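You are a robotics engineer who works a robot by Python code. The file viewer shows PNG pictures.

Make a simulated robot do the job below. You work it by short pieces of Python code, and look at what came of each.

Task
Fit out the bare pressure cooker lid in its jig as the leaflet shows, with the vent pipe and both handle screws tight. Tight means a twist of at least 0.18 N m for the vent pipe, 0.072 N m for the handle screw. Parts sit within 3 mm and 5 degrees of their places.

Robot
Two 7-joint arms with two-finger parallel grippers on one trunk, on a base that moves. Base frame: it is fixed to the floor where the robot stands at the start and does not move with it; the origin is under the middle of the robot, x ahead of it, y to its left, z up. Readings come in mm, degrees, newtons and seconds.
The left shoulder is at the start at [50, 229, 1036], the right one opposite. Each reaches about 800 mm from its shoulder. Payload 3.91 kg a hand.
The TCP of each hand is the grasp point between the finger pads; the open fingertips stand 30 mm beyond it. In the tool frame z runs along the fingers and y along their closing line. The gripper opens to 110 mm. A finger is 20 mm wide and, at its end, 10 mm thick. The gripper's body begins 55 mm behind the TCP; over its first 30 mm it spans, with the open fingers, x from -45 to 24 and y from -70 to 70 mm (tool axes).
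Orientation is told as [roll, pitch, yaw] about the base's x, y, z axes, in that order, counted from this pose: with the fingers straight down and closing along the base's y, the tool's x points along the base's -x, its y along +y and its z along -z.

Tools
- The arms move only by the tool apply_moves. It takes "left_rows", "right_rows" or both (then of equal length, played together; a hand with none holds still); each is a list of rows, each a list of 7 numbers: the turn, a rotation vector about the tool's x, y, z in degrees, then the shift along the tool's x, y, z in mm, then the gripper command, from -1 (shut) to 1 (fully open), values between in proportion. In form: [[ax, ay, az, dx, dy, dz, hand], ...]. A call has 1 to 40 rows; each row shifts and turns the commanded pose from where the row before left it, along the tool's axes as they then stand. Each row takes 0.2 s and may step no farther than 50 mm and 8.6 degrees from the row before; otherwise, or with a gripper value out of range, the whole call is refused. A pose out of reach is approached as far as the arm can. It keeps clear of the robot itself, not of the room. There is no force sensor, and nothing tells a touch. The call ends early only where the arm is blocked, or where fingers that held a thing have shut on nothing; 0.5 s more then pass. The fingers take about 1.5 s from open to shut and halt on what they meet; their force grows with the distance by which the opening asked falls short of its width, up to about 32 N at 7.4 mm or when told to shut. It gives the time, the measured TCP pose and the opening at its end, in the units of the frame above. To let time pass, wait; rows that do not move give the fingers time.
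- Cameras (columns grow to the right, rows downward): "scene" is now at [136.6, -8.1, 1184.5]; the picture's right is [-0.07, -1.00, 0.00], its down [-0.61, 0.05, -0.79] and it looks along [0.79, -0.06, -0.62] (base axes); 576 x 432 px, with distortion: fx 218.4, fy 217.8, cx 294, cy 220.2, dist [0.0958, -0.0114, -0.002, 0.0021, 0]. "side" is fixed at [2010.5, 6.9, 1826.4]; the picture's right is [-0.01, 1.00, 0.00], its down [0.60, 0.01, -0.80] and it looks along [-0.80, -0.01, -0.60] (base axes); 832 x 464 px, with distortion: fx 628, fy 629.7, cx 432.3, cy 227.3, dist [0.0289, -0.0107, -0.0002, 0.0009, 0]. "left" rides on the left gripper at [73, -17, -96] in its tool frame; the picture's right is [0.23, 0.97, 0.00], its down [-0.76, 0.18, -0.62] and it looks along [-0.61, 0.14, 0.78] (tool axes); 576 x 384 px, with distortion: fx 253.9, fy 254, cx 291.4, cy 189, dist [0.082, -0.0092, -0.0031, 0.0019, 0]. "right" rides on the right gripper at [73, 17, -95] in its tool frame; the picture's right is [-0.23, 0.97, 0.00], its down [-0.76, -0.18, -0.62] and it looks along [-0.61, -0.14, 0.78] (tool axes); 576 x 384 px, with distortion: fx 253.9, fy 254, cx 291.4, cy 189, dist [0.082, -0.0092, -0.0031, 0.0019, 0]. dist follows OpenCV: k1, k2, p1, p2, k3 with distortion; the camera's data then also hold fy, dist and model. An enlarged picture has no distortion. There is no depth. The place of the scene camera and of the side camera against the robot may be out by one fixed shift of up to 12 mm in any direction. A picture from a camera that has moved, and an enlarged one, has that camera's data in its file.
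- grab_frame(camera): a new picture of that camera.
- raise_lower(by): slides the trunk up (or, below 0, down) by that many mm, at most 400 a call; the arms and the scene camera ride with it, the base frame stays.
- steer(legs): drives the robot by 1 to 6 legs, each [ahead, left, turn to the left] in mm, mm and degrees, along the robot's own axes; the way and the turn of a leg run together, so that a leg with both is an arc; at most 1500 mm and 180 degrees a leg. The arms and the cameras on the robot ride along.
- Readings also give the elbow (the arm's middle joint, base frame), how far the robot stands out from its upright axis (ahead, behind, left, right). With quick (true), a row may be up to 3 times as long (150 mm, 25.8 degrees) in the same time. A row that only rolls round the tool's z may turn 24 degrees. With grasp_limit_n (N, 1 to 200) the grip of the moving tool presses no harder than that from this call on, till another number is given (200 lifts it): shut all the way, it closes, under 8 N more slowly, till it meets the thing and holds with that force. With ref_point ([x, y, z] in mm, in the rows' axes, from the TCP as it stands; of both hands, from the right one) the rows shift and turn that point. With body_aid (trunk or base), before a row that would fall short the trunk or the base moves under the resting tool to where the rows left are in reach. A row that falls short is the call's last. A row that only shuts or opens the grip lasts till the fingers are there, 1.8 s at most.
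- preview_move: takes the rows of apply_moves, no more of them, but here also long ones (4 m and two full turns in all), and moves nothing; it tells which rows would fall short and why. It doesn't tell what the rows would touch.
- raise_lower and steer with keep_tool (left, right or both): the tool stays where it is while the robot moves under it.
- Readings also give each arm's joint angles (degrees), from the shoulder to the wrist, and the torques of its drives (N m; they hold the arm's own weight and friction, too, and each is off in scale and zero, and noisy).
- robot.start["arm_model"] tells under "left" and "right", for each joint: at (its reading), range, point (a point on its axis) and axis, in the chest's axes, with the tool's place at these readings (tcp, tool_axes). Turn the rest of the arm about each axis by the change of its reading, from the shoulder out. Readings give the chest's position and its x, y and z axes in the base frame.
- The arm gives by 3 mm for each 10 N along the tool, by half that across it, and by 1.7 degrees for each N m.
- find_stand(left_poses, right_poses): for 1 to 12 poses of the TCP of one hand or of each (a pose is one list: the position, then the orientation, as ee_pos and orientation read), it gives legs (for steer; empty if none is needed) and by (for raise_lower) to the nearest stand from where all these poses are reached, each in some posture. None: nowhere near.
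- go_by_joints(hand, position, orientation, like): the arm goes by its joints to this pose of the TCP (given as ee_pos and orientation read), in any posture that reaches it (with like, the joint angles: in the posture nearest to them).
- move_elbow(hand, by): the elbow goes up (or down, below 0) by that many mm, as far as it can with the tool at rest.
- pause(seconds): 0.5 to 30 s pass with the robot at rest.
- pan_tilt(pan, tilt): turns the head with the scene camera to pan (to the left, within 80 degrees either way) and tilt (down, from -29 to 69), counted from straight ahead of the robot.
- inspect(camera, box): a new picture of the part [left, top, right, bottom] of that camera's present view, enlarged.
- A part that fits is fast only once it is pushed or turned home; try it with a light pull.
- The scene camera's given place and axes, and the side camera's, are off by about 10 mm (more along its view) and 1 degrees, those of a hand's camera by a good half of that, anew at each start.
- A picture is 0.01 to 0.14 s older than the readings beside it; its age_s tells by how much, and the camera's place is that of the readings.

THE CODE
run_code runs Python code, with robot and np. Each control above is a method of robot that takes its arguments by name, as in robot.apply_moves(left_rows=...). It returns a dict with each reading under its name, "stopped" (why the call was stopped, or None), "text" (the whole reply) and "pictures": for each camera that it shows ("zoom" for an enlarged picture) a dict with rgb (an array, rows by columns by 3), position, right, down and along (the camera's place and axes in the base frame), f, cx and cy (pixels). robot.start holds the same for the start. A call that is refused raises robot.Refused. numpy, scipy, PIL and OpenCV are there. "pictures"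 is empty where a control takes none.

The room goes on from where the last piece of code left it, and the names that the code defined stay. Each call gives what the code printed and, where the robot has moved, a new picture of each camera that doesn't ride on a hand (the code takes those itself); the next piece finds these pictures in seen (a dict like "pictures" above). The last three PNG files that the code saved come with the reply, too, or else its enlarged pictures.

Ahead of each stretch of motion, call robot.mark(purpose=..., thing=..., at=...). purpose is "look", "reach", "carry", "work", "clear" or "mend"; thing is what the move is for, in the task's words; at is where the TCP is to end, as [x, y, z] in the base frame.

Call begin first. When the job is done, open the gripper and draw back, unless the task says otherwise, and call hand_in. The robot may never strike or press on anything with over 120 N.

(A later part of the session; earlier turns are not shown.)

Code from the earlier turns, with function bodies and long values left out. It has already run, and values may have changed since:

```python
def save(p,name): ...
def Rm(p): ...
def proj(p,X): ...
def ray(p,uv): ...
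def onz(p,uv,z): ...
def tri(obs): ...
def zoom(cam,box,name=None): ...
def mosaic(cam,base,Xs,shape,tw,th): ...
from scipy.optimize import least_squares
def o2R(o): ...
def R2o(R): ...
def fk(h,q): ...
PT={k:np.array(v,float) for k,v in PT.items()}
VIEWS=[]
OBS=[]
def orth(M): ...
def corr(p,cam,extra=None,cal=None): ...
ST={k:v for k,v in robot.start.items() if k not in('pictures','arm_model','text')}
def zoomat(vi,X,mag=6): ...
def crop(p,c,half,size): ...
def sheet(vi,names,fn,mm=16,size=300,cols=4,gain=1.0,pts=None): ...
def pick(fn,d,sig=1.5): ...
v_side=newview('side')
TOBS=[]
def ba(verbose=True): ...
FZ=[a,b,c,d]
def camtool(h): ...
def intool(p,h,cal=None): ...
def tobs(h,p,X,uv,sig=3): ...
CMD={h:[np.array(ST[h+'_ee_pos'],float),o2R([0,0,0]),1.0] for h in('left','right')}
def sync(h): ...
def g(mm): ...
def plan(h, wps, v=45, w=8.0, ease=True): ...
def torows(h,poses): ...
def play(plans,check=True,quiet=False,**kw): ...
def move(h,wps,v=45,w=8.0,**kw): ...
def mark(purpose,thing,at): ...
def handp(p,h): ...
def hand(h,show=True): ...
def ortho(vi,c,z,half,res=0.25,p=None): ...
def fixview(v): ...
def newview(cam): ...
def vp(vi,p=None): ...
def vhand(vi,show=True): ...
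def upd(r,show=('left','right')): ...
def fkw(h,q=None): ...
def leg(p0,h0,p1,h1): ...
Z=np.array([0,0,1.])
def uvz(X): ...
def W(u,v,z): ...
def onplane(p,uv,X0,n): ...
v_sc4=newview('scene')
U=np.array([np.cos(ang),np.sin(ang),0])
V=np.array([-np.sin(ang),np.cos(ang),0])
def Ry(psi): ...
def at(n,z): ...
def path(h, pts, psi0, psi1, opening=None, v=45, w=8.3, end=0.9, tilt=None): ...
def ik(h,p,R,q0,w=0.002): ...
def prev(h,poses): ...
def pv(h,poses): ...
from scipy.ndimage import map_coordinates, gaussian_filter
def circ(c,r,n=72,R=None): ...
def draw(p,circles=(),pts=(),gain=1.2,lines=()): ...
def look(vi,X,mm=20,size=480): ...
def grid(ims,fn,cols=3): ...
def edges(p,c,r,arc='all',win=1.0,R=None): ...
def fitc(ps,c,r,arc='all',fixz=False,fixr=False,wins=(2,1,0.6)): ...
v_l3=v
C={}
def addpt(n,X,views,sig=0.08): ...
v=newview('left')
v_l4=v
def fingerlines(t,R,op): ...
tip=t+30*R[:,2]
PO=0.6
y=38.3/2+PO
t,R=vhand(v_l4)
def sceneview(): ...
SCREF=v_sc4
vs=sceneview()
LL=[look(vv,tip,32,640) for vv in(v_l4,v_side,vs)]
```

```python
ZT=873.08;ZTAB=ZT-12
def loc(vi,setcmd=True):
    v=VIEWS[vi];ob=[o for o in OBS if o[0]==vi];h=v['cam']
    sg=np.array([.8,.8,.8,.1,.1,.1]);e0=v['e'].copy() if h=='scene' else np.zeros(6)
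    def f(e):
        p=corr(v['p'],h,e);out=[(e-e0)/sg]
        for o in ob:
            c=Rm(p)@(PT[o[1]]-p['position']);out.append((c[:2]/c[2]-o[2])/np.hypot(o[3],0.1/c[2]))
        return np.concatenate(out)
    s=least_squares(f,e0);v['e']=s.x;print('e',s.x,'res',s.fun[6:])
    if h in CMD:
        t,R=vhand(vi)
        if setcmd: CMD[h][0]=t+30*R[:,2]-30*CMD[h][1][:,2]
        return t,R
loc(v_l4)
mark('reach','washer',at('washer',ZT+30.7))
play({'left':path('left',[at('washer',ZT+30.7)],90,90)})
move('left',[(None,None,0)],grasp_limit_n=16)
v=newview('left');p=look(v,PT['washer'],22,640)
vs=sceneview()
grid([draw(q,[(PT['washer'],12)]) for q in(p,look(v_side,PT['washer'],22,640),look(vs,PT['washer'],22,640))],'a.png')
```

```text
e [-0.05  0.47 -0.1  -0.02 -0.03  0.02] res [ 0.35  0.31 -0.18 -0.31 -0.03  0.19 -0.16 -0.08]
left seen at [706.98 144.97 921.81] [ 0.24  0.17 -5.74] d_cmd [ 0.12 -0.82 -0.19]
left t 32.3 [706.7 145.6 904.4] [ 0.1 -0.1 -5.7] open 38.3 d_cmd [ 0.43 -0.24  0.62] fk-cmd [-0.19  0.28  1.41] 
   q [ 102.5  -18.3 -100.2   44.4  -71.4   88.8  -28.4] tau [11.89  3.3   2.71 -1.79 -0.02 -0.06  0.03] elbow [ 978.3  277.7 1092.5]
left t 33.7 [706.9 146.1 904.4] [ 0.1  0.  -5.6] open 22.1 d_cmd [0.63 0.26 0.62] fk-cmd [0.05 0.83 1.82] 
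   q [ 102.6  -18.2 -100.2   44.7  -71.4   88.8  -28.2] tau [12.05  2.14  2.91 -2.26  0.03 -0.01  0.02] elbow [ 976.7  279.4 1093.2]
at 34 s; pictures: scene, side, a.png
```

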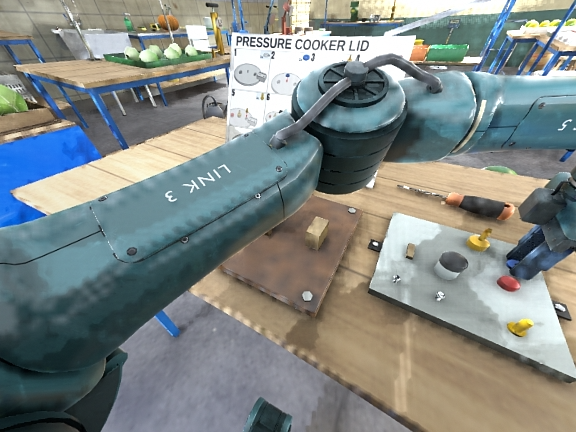

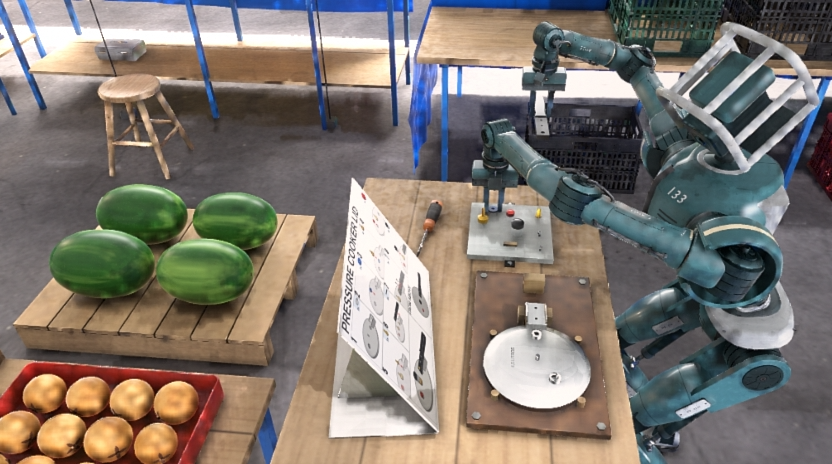

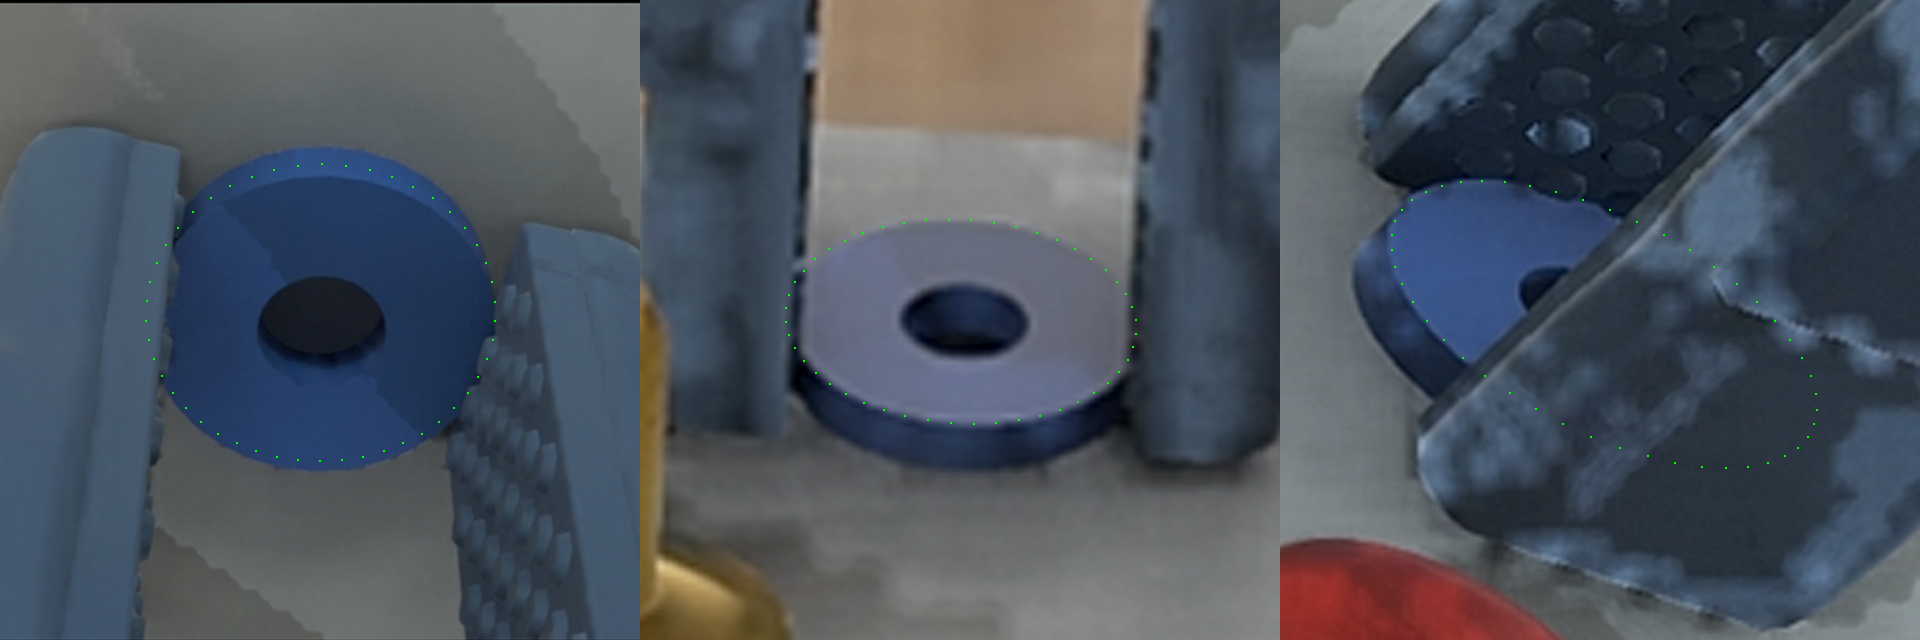

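```python
mark('carry','washer',at('stud',930))
play({'left':path('left',[at('washer',940),at('washer',972)+30*U+8*V,at('stud',975)-25*U,at('stud',946)],90,90)})
v=newview('left');save(VIEWS[v]['p'],'b.png');vs=sceneview()
X=at('stud',946-27)
LL=[look(vv,X-4*Z,22,640) for vv in(v,v_side,vs)]
pt=intool(LL[0],'left')
cw,_=fitc([pt],[0,0,27],12,fixr=True);cw2,_=fitc([pt],[cw[0],cw[1],26.8],12,fixr=True,fixz=True)
grid([draw(pt,[(cw,12),(cw,4.4)])]+[draw(q,[(X,12),(PT['stud'],2.8)]) for q in LL[1:]],'a.png')
print(fitc([LL[1]],X,12,fixr=True,fixz=True))
sheet(v,['bossP','bossR'],'s.png',size=400,cols=2)
```

```text
left t 38.2 [1219.4  191.   947.1] [ 0.1  0.  -5.6] open 22.1 d_cmd [-0.13  0.5   1.1 ] fk-cmd [-0.19  1.54  1.02] 
   q [113.8  74.2 -98.7 109.9 -78.9 101.3 -53.5] tau [ 7.52 -4.04  4.36 -0.99  0.06 -0.02  0.02] elbow [1400.7  421.6 1075.5]
fit [-0.16  0.03 27.31 12.  ] n 61 med 0.028
fit [ 0.18 -0.05 26.8  12.  ] n 59 med 0.058
fit [1218.61  192.07  919.     12.  ] n 34 med 0.176
(array([1218.61,  192.07,  919.  ]), np.float64(11.999999956677934))
at 38 s; pictures: scene, side, b.png, a.png, s.png
```

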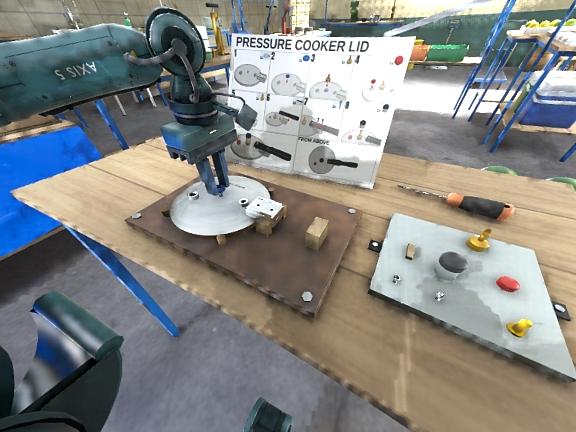

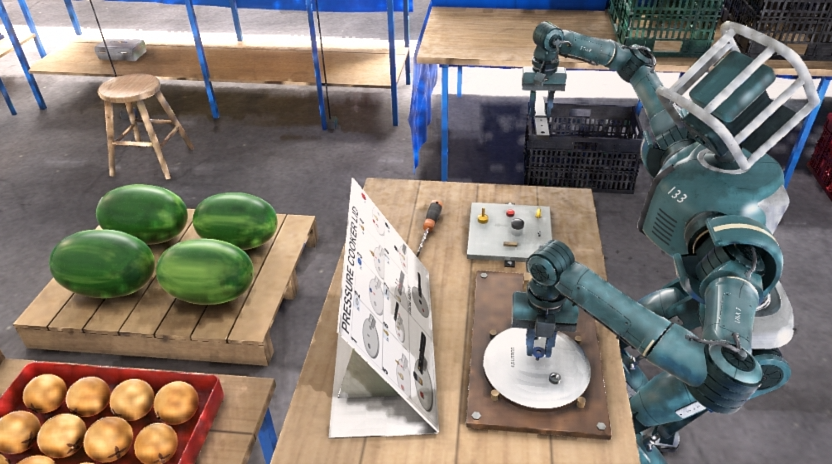

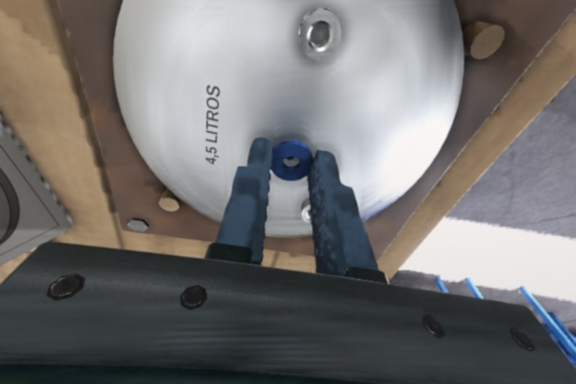

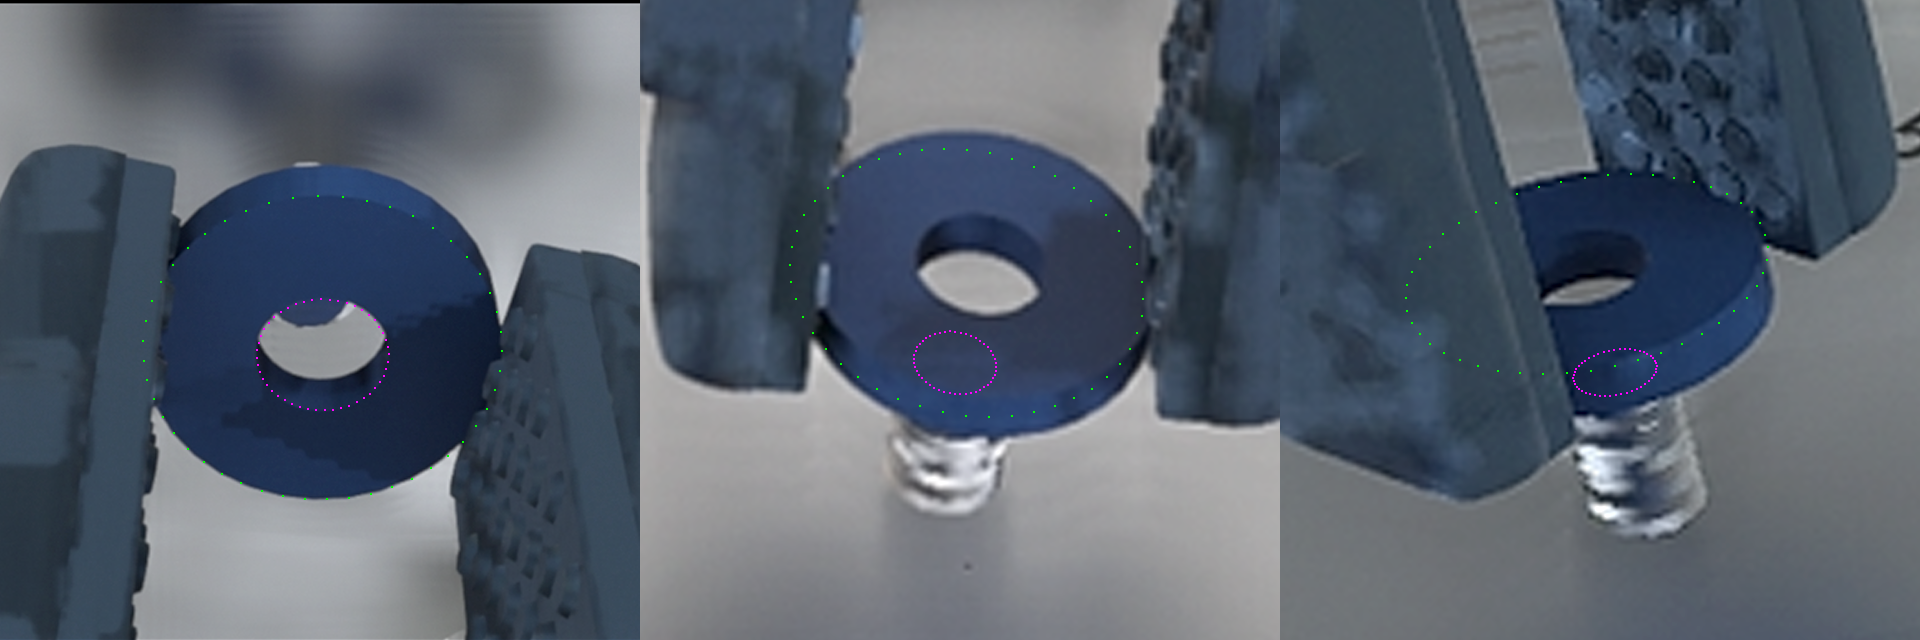

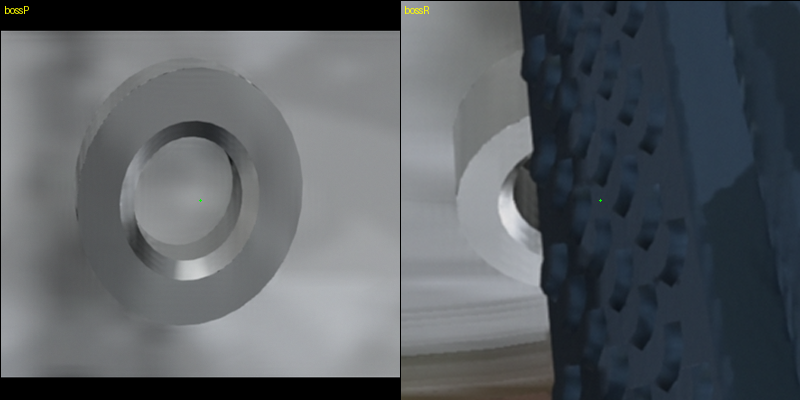

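```python
pick('s.png',{'bossP':(189.5,200.5)})
print(tri([(LL[1],(340,264)),(LL[2],(308,268))]),PT['stud'])
sheet(v,['b3'],'s.png',size=400,cols=1)
t,R=loc(v,False);print(t+R@cw)
# lid height at the stud foot
zs=[899,900,901]
grid([draw(q,[(at('stud',z),4) for z in zs]) for q in [look(v_side,at('stud',902),10,640),look(vs,at('stud',902),10,640)]]+[draw(look(v,PT['stud'],10,640),[(PT['stud'],2.7),(at('stud',900),4)])],'a.png')
```

```text
(array([1218.7 ,  191.37,  919.92]), [0.17, 0.17]) [1219.53  190.5   910.73]
e [ 0.74  0.01 -0.08  0.    0.02  0.01] res [0.18 0.  ]
left seen at [1219.12  191.28  947.01] [ 0.12  0.13 -5.71] d_cmd [-0.4   0.78  1.01]
[1219.23  191.36  919.7 ]
at 38 s; pictures: s.png, a.png
```

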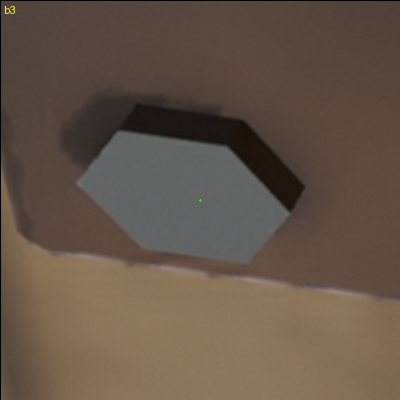

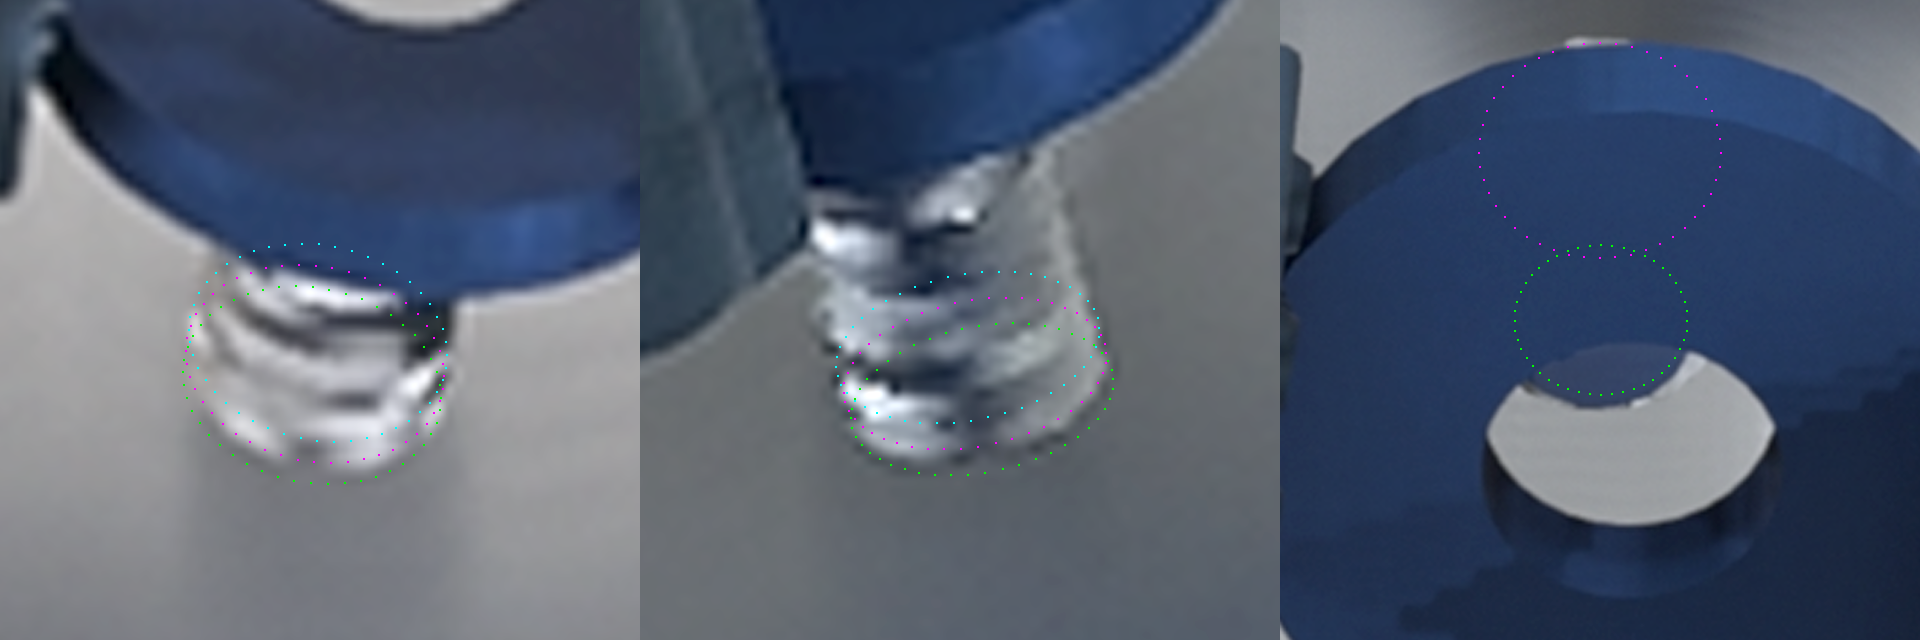

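```python
pick('s.png',{'b3':(184.5,197)});t,R=loc(v,False);print(t+R@cw)
CMD['left'][0]=np.array([1218.9,191.45,947.1])
mark('carry','washer',at('stud',931.3))
move('left',[(at('stud',944),None,None,3),(at('stud',931.3),None,None,3)])
v=newview('left');vs=sceneview();X=at('stud',903.7)
LL=[look(vv,X,22,640) for vv in(v,v_side,vs)]
pt=intool(LL[0],'left')
grid([draw(pt,[(cw,12),(cw,4.4)])]+[draw(q,[(X,12),(PT['stud'],2.8)]) for q in LL[1:]],'a.png')
```

```text
e [ 0.76  0.   -0.05 -0.02  0.08 -0.06] res [-0.1  -0.26  0.29  0.26]
left seen at [1219.15  191.43  947.01] [ 0.12  0.11 -5.62] d_cmd [-0.38  0.93  1.01]
[1219.27  191.5   919.7 ]
left t 39.9 [1219.3  189.7  931.7] [ 0.1  0.  -5.6] open 22.1 d_cmd [-0.23 -0.8   0.4 ] fk-cmd [-0.48 -0.14  0.35] 
   q [112.   74.6 -99.4 110.5 -80.3  99.1 -53.6] tau [ 6.95 -4.12  4.3  -0.81  0.02 -0.06  0.  ] elbow [1405.4  421.9 1070.6]
at 40 s; pictures: scene, side, a.png
```

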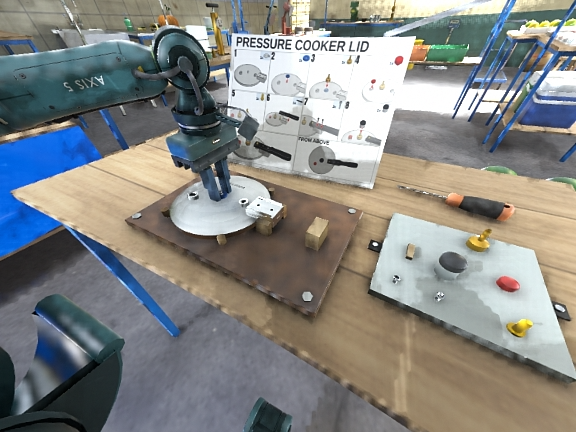

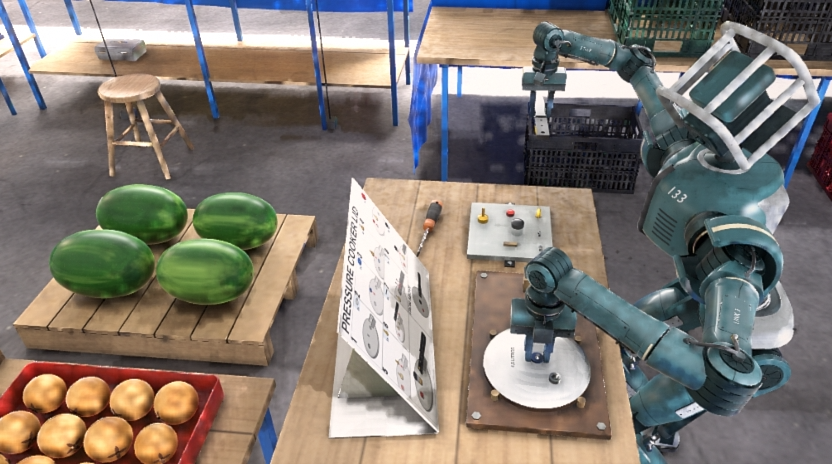

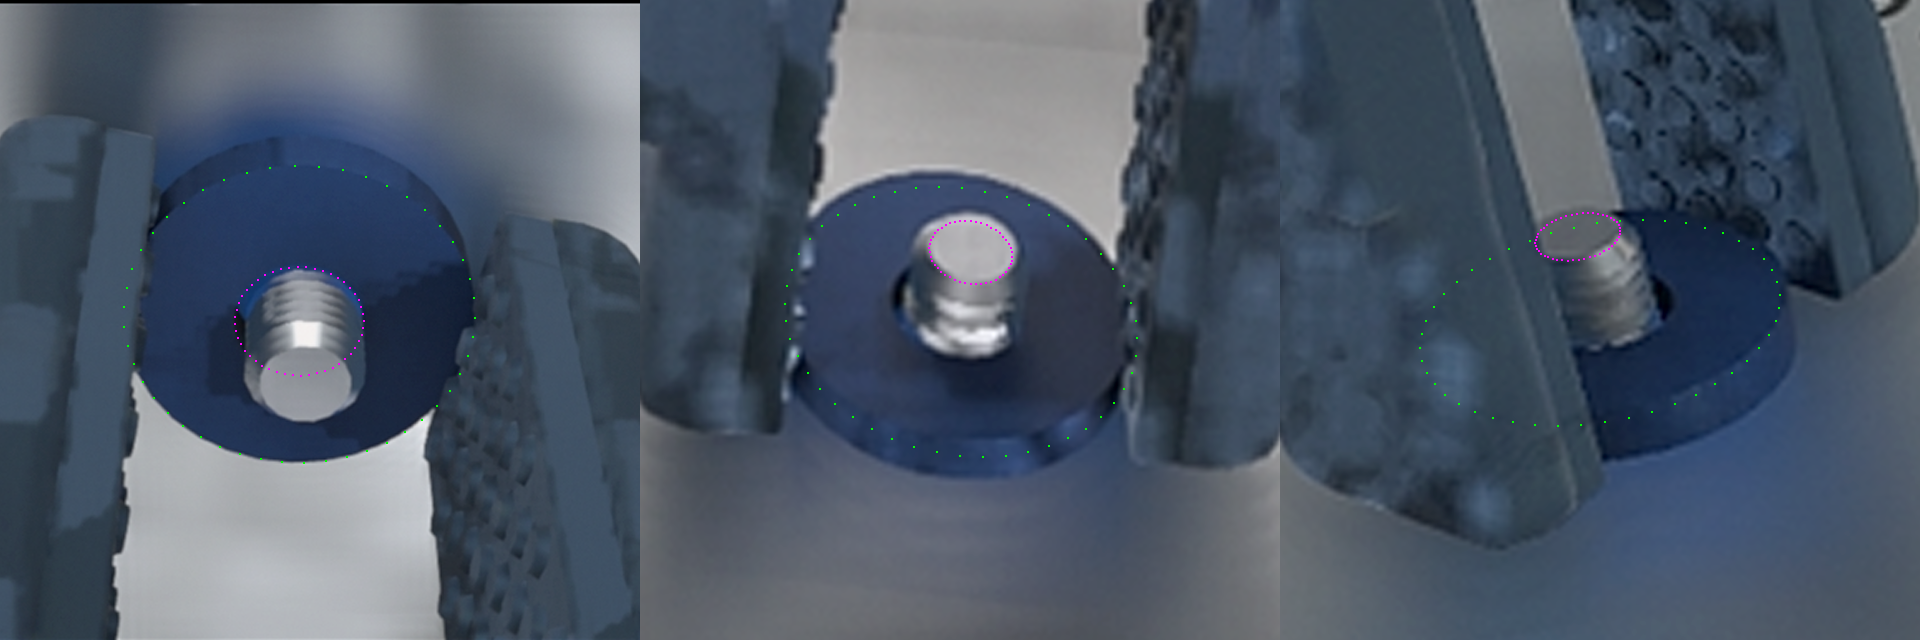

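```python
mark('clear','washer',at('stud',975))
p1=plan('left',[(at('stud',930.6),None,None),(None,None,38)])
play({'left':p1},quiet=True)
mark('reach','vent pipe',at('venttop',904.6))
play({'left':path('left',[at('stud',955),at('stud',975)-30*U,at('venttop',975)+25*U,at('venttop',950),at('venttop',922)],90,270,38,end=0.8)})
v=newview('left');save(VIEWS[v]['p'],'b.png');vs=sceneview()
sheet(v,['venttop','tray_nr','pin','screwA'],'s.png',size=400,cols=4,gain=1.2)
X=at('stud',903.7)
grid([draw(look(vv,X,20,480),[(X,12)]) for vv in(v_side,)]+[draw(look(v,at('venttop',890),26,480),[(at('venttop',ZT),13),(at('venttop',ZT+11),13),(PT['venttop'],2.5)])],'a.png')
```

```text
left t 46.6 [753.2 117.4 922.1] [ -0.1   0.  174.4] open 38.3 d_cmd [ 0.95 -0.16  0.1 ] fk-cmd [1.08 0.18 0.68] 
   q [ 108.8  -11.4 -109.2   49.7  -61.1   85.5  147.1] tau [12.35  2.56  2.91 -3.83  0.04  0.03 -0.02] elbow [1012.5  267.8 1125.4]
at 47 s; pictures: scene, side, b.png, s.png, a.png
```

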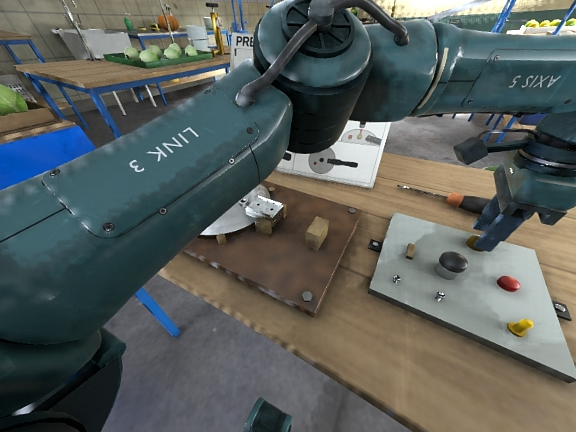

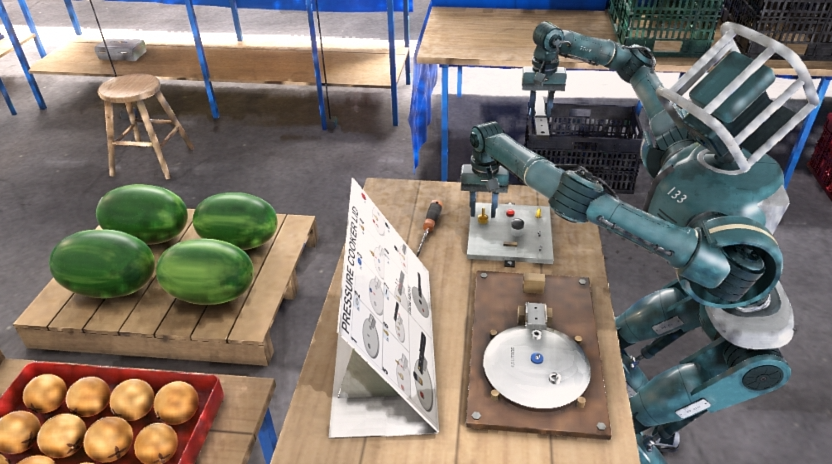

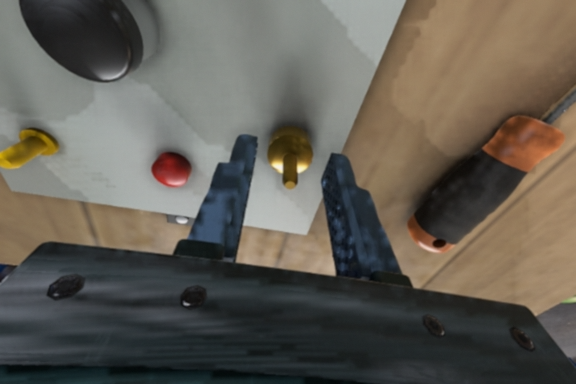

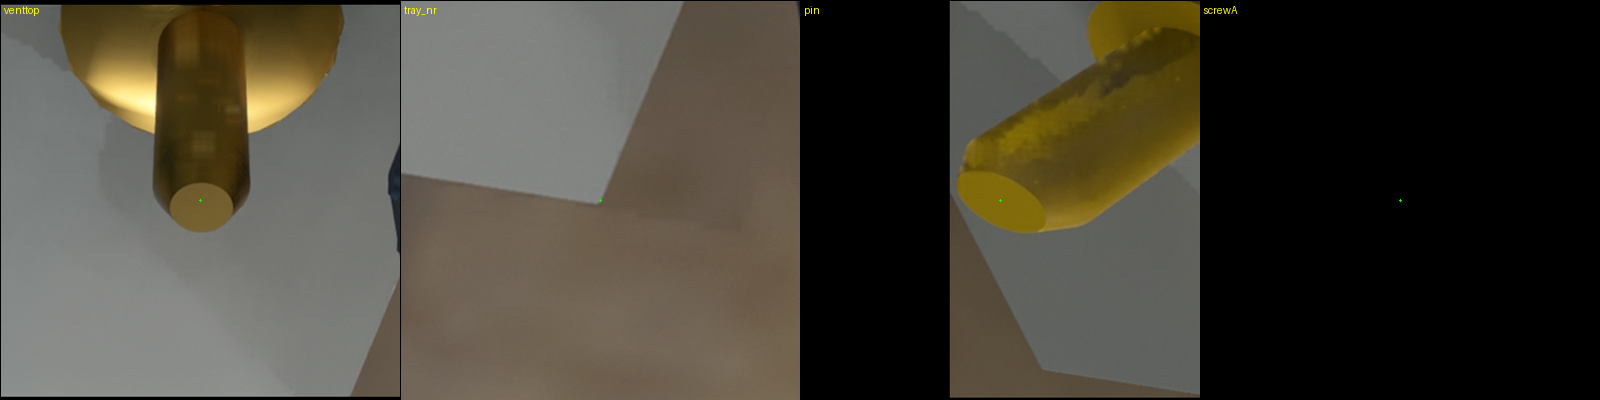

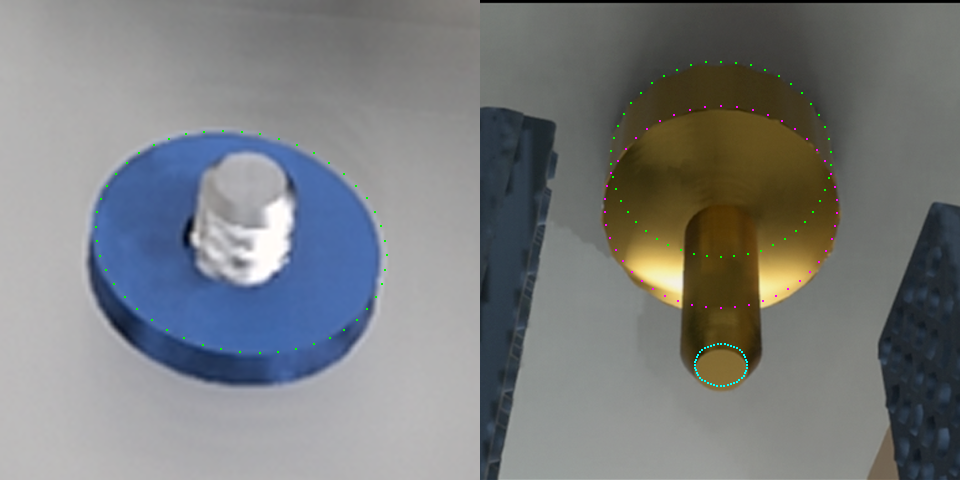

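```python
pick('s.png',{'venttop':(201.5,207.5),'tray_nr':(599,205),'pin':(1001.5,202.5)});loc(v)
mark('reach','vent pipe',at('venttop',ZT+31.5))
play({'left':path('left',[at('venttop',ZT+31.5)],270,270)},quiet=True)
move('left',[(None,None,0)],grasp_limit_n=20)
v=newview('left');pt=intool(look(v,at('venttop',890),26,640),'left')
ct,_=fitc([pt],[0,0,-7.5],2.5,fixz=True,wins=(1,.6));cb,_=fitc([pt],[0,0,20.5],13,fixz=True)
im0=draw(pt,[(ct,2.5),(cb,13)])
if 22<ST['left_opening']<27:
    mark('carry','vent pipe',at('stud',941))
    play({'left':path('left',[at('venttop',935),at('venttop',968)+30*U+8*V,at('stud',972)-25*U,at('stud',946.2)],270,305)})
    v=newview('left');save(VIEWS[v]['p'],'b.png');vs=sceneview()
    X=at('stud',946.2-31.5)
    LL=[look(vv,X+12*Z,30,640) for vv in(v,v_side,vs)]
    pt=intool(LL[0],'left')
    ct,_=fitc([pt],[0,0,-7.5],2.5,fixz=True,wins=(1,.6));cb,_=fitc([pt],[0,0,20.5],13,fixz=True)
    grid([draw(pt,[(ct,2.5),(cb,13)])]+[draw(q,[(X,13),(X+11*Z,13),(X+39*Z,2.5),(at('stud',903.7),12)]) for q in LL[1:]],'a.png')
    sheet(v,['bossP','bossR','b1','b2'],'s.png',size=400,cols=4)
```

```text
e [-0.13 -0.5  -0.12 -0.02  0.03 -0.08] res [-0.32 -0.83  0.28  0.26  0.01  0.45]
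left seen at [753.5  116.98 921.31] [ -0.12  -0.06 174.46] d_cmd [ 1.25 -0.59 -0.69]
left t 48.4 [752.3 117.3 904.7] [ -0.1   0.  174.4] open 25.6 d_cmd [ 0.05 -0.26  0.12] fk-cmd [-0.81  0.53  1.7 ] 
   q [ 107.3  -11.5 -109.9   50.3  -61.8   83.8  147.6] tau [12.53  2.17  2.94 -3.28  0.07 -0.04  0.02] elbow [1009.9  268.  1118. ]
fit [-0.09 -0.1  -7.5   2.53] n 74 med 0.007
fit [-0.09 -0.03 20.5  13.23] n 66 med 0.042
left t 52.2 [1217.1  191.8  946.6] [   0.    -0.1 -150.5] open 25.6 d_cmd [-2.43  1.3   0.4 ] fk-cmd [-1.38  2.05  1.49] 
   q [ 135.2   71.8 -123.9  110.1  -74.4   94.5  160.3] tau [ 6.91 -7.89  4.22 -1.92 -0.02 -0.05  0.01] elbow [1397.2  429.3 1106.7]
fit [-0.07 -0.1  -7.5   2.53] n 72 med 0.026
fit [-0.06 -0.02 20.5  13.26] n 64 med 0.078
at 52 s; pictures: scene, side, b.png, a.png, s.png
```

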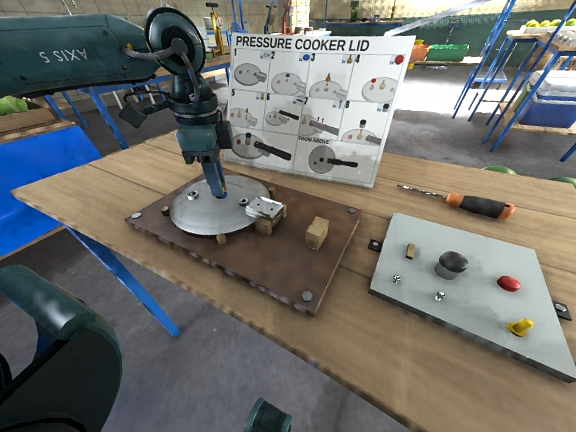

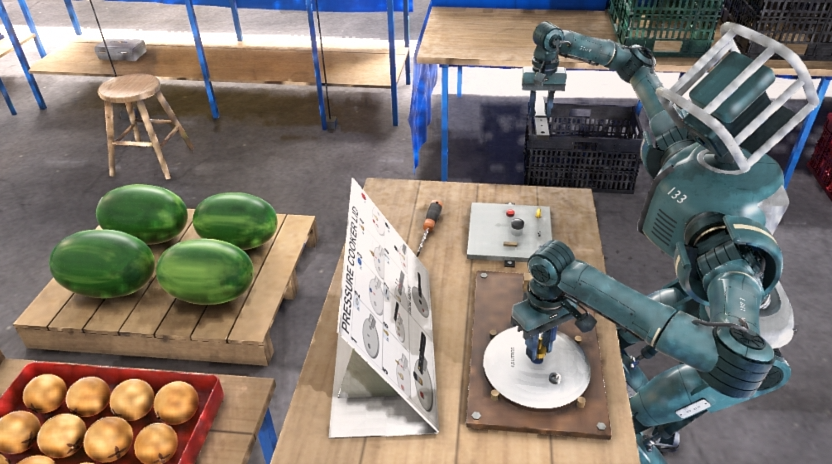

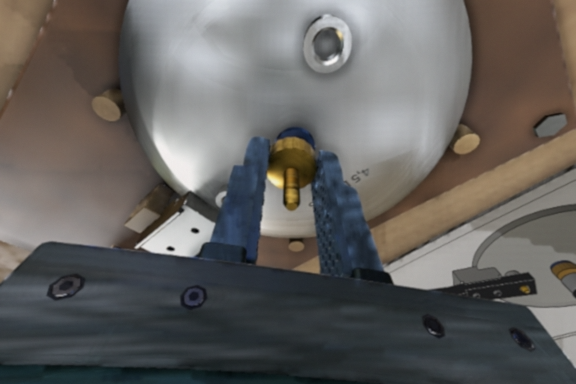

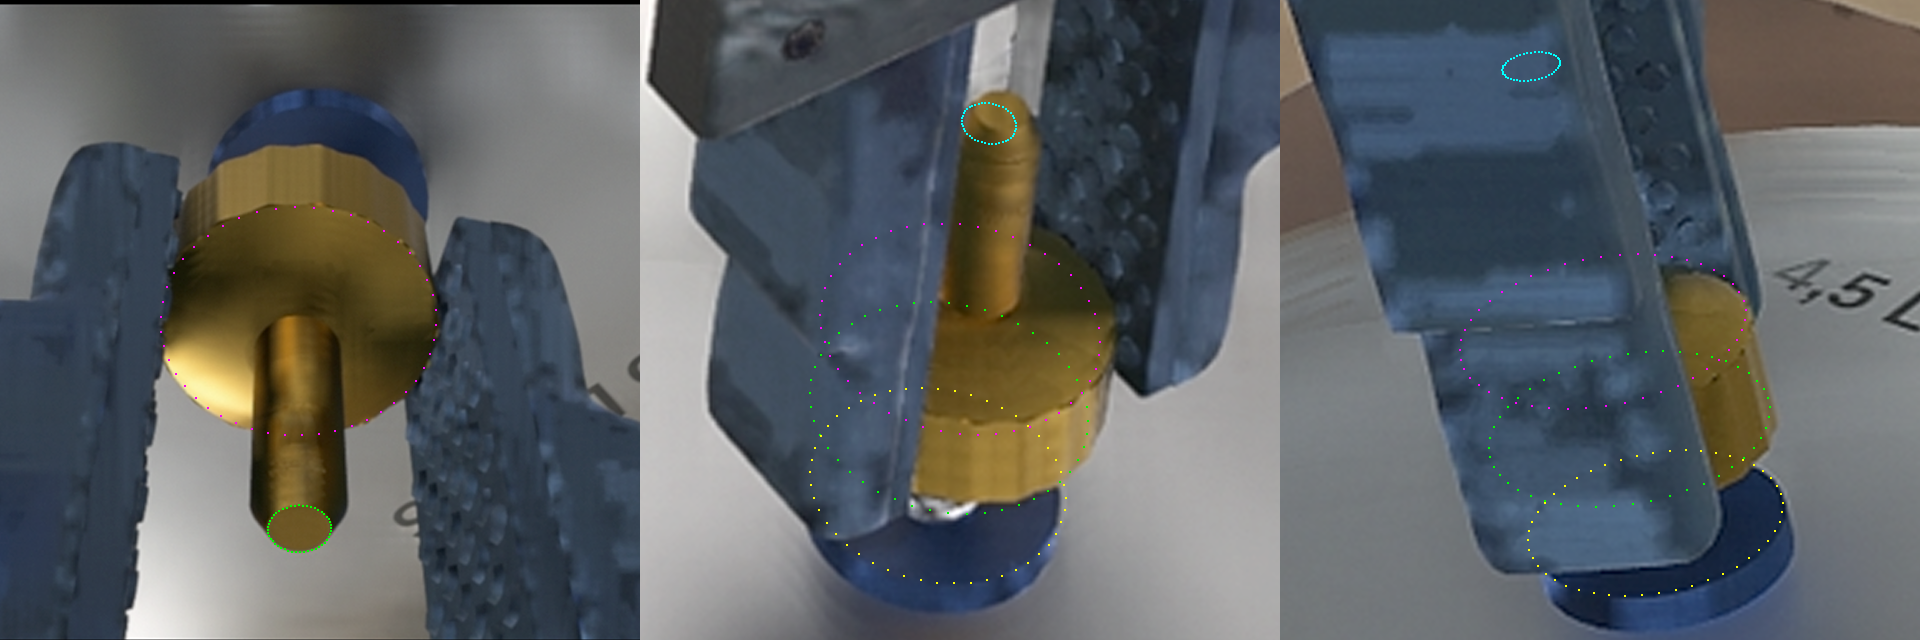

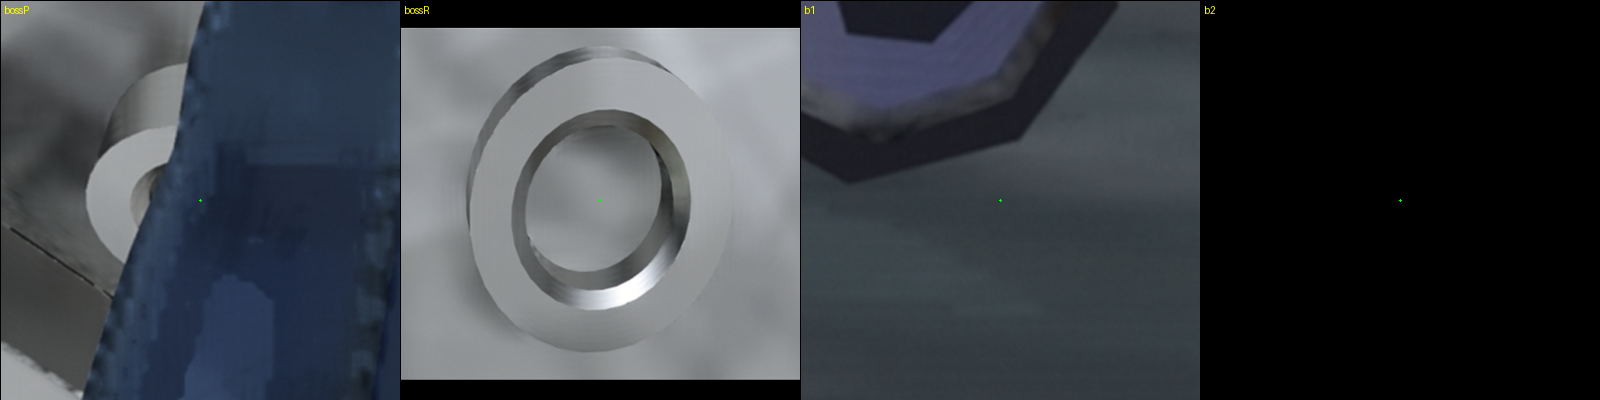

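```python
pick('s.png',{'bossR':(601.5,209.5)})
sheet(v,['h1','h2','b3'],'s.png',size=400,cols=3)
print(onz(LL[1],(997-640,110),954.3))
q=look(v,PT['bossR'],16,600);fitc([q],PT['bossR'],10.5,fixz=True);fitc([q],PT['bossR'],7.2,fixz=True,wins=(.8,.5))
```

```text
[1218.54  191.41  954.3 ]
fit [1266.41  215.36  907.12   10.56] n 65 med 0.025
fit [1266.39  215.34  907.12    7.18] n 74 med 0.01
at 52 s; pictures: s.png
```

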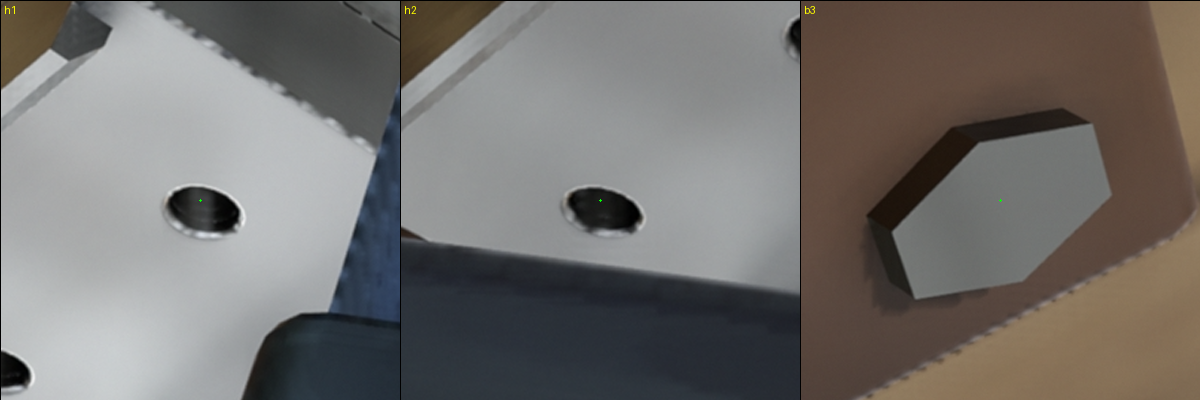

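```python
pick('s.png',{'h1':(204,211),'h2':(603,211.5),'b3':(1002.5,212)});loc(v)
mark('carry','vent pipe',at('stud',938.5))
move('left',[(at('stud',944),None,None,3),(at('stud',938.5),None,None,2)])
def ventview(psi,fn='a.png'):
    global v,vs,LL
    v=newview('left');vs=sceneview();X=at('stud',903.7)
    LL=[look(vv,X+16*Z,28,640) for vv in(v,v_side,vs)];pt=intool(LL[0],'left')
    grid([draw(pt,[(ct,2.5),(cb,13.2)])]+[draw(q,[(X,13.2),(X+11*Z,13.2),(X+39*Z,2.5)]) for q in LL[1:]],fn)
ventview(305)
def autoloc(vi,items,setcmd=False):
    p0=vp(vi);H,Wd=p0['rgb'].shape[:2]
    for n,r in items:
        q=look(vi,PT[n],max(r*1.6,8),500);c,_=fitc([q],PT[n],r,fixz=True,fixr=True,wins=(min(2,r*.6),1.2,.8,.5))
        cc=Rm(p0)@(c-p0['position']);OBS[:]=[o for o in OBS if not(o[0]==vi and o[1]==n)];OBS.append((vi,n,cc[:2]/cc[2],0.08/cc[2]))
    return loc(vi,setcmd)
autoloc(v,[('bossR',10.55),('h1',3.1),('h2',3.1)])
```

```text
e [-0.15 -0.68 -0.04  0.06 -0.02 -0.  ] res [ 0.43  0.65 -0.53 -0.06  0.   -0.24  0.06 -0.51]
left seen at [1217.66  191.83  946.24] [  -0.13    0.09 -150.46] d_cmd [-1.86  1.33  0.04]
left t 53.7 [1219.8  188.8  939. ] [   0.    -0.1 -150.4] open 25.6 d_cmd [ 0.27 -1.7   0.5 ] fk-cmd [1.   0.08 1.26] 
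   q [ 134.2   72.1 -124.2  110.   -75.3   93.6  159.9] tau [ 7.64 -7.48  4.46 -1.67 -0.16 -0.06  0.02] elbow [1399.1  430.6 1104.8]
fit [1266.36  216.96  907.12   10.55] n 28 med 0.173
fit [1125.68  197.34  911.09    3.1 ] n 62 med 0.044
fit [1096.75  202.91  911.12    3.1 ] n 23 med 0.202
e [ 0.59  0.17 -0.53  0.04 -0.23  0.38] res [  3.9    1.99 -11.1   -7.59   7.35   5.66]
left seen at [1219.98  188.23  939.02] [  -0.03   -0.05 -150.91] d_cmd [ 0.45 -2.27  0.52]
at 54 s; pictures: scene, side, a.png
```

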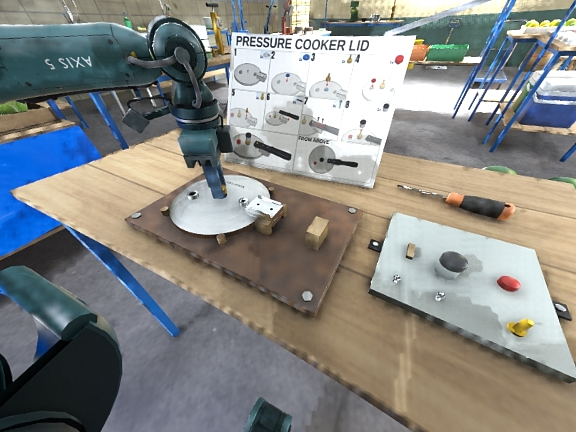

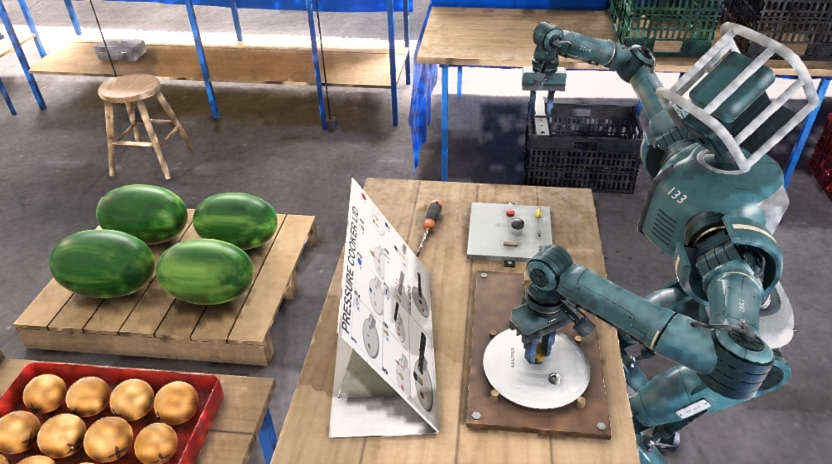

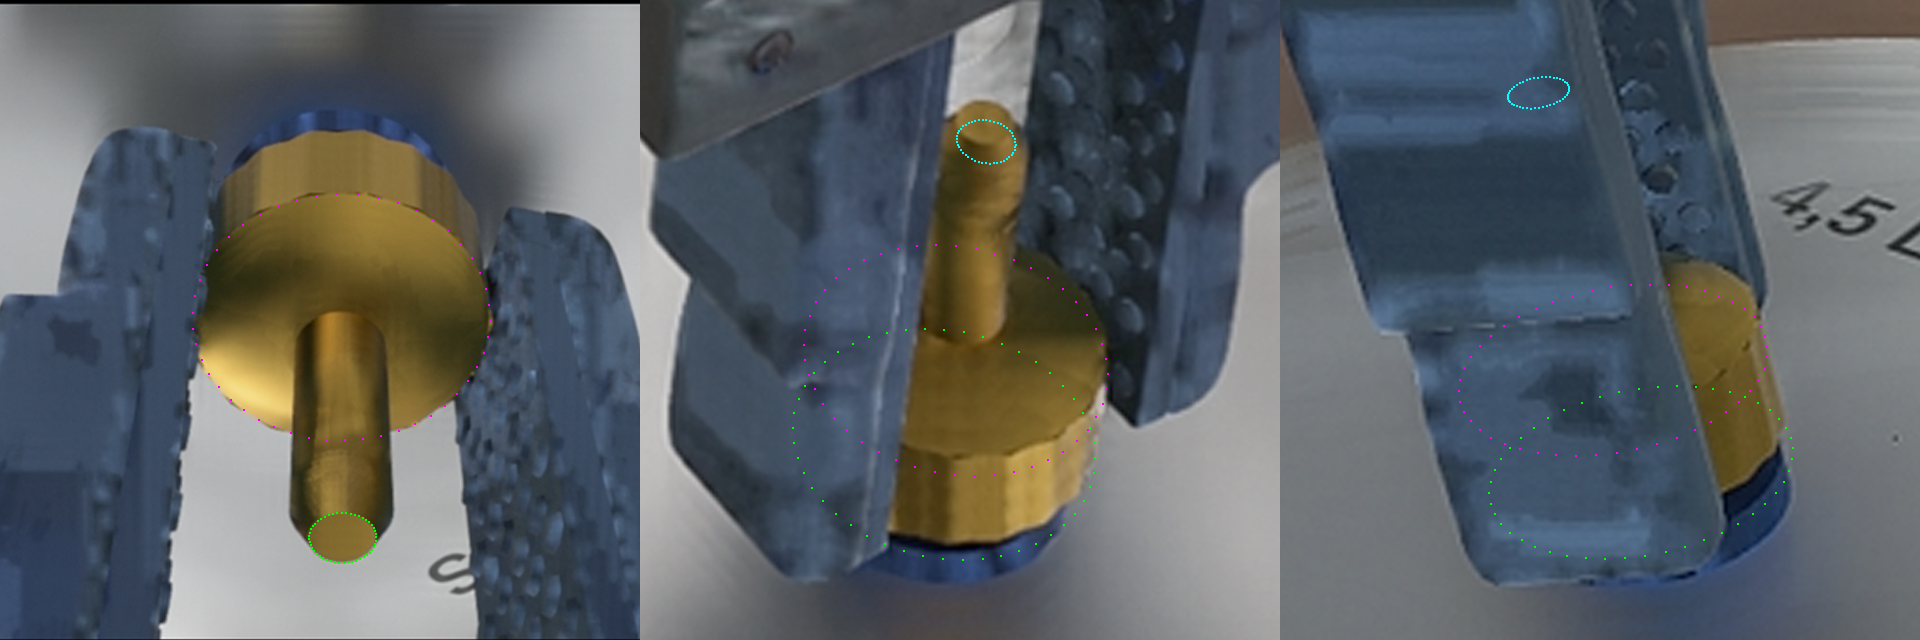

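```python
def coarse(p,c,rs,rng=3.5):
    if 'sm' not in p: p['sm']=gaussian_filter(p['rgb'].astype(float),(1.2,1.2,0))
    gy,gx=np.gradient(gaussian_filter(p['sm'],(1.5,1.5,0)),axis=(0,1));best=(-1,None)
    X=np.vstack([circ(c,r)[0] for r in rs]);uv0=proj(p,X)
    T=np.vstack([np.roll(u,1,0)-np.roll(u,-1,0) for u in np.split(uv0,len(rs))]);N=T[:,::-1]*[1,-1];N/=np.linalg.norm(N,axis=1,keepdims=True)
    H,Wd=gx.shape[:2]
    for dx in np.arange(-rng,rng+.01,.12):
        for dy in np.arange(-rng,rng+.01,.12):
            uv=proj(p,X+[dx,dy,0]).round().astype(int);i=np.clip(uv[:,1],0,H-1);j=np.clip(uv[:,0],0,Wd-1)
            s=np.minimum(np.linalg.norm(gx[i,j]*N[:,:1]+gy[i,j]*N[:,1:],axis=1),8).mean()
            if s>best[0]: best=(s,np.array(c)+[dx,dy,0])
    return best[1],best[0]
RAD={'bossR':[10.55,7.18],'bossP':[9.0,5.55],'h1':[3.1],'h2':[3.1],'pin':[3.1],'venttop':[2.53]}
def autoloc(vi,names,setcmd=False,fn=None):
    p0=vp(vi);ims=[]
    for n in names:
        rs=RAD[n];q=look(vi,PT[n],rs[0]+6,500);c,s=coarse(q,PT[n],rs);c,r=fitc([q],c,rs[-1],fixz=True,wins=(.5,.4))
        cc=Rm(p0)@(c-p0['position']);OBS[:]=[o for o in OBS if not(o[0]==vi and o[1]==n)];OBS.append((vi,n,cc[:2]/cc[2],0.08/cc[2]))
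        ims.append(draw(q,[(c,r_) for r_ in rs]))
    if fn: grid(ims,fn,4)
    return loc(vi,setcmd)
VIEWS[v]['e']=np.zeros(6);OBS[:]=[o for o in OBS if o[0]!=v]
t,R=autoloc(v,['bossR','h1'],fn='s.png')
print(onz(LL[1],(983-640,122),t[2]+7.5))
```

```text
fit [1267.3   213.44  907.12    7.17] n 74 med 0.013
fit [1125.61  197.34  911.09    3.14] n 66 med 0.067
e [-1.85 -1.35 -0.44  0.04 -0.03 -0.07] res [-0.57 -0.41  0.2   0.14]
left seen at [1219.46  190.47  938.  ] [  -0.16   -0.08 -150.43] d_cmd [-0.07 -0.03 -0.5 ]
[1219.91  189.98  945.5 ]
at 54 s; pictures: s.png
```

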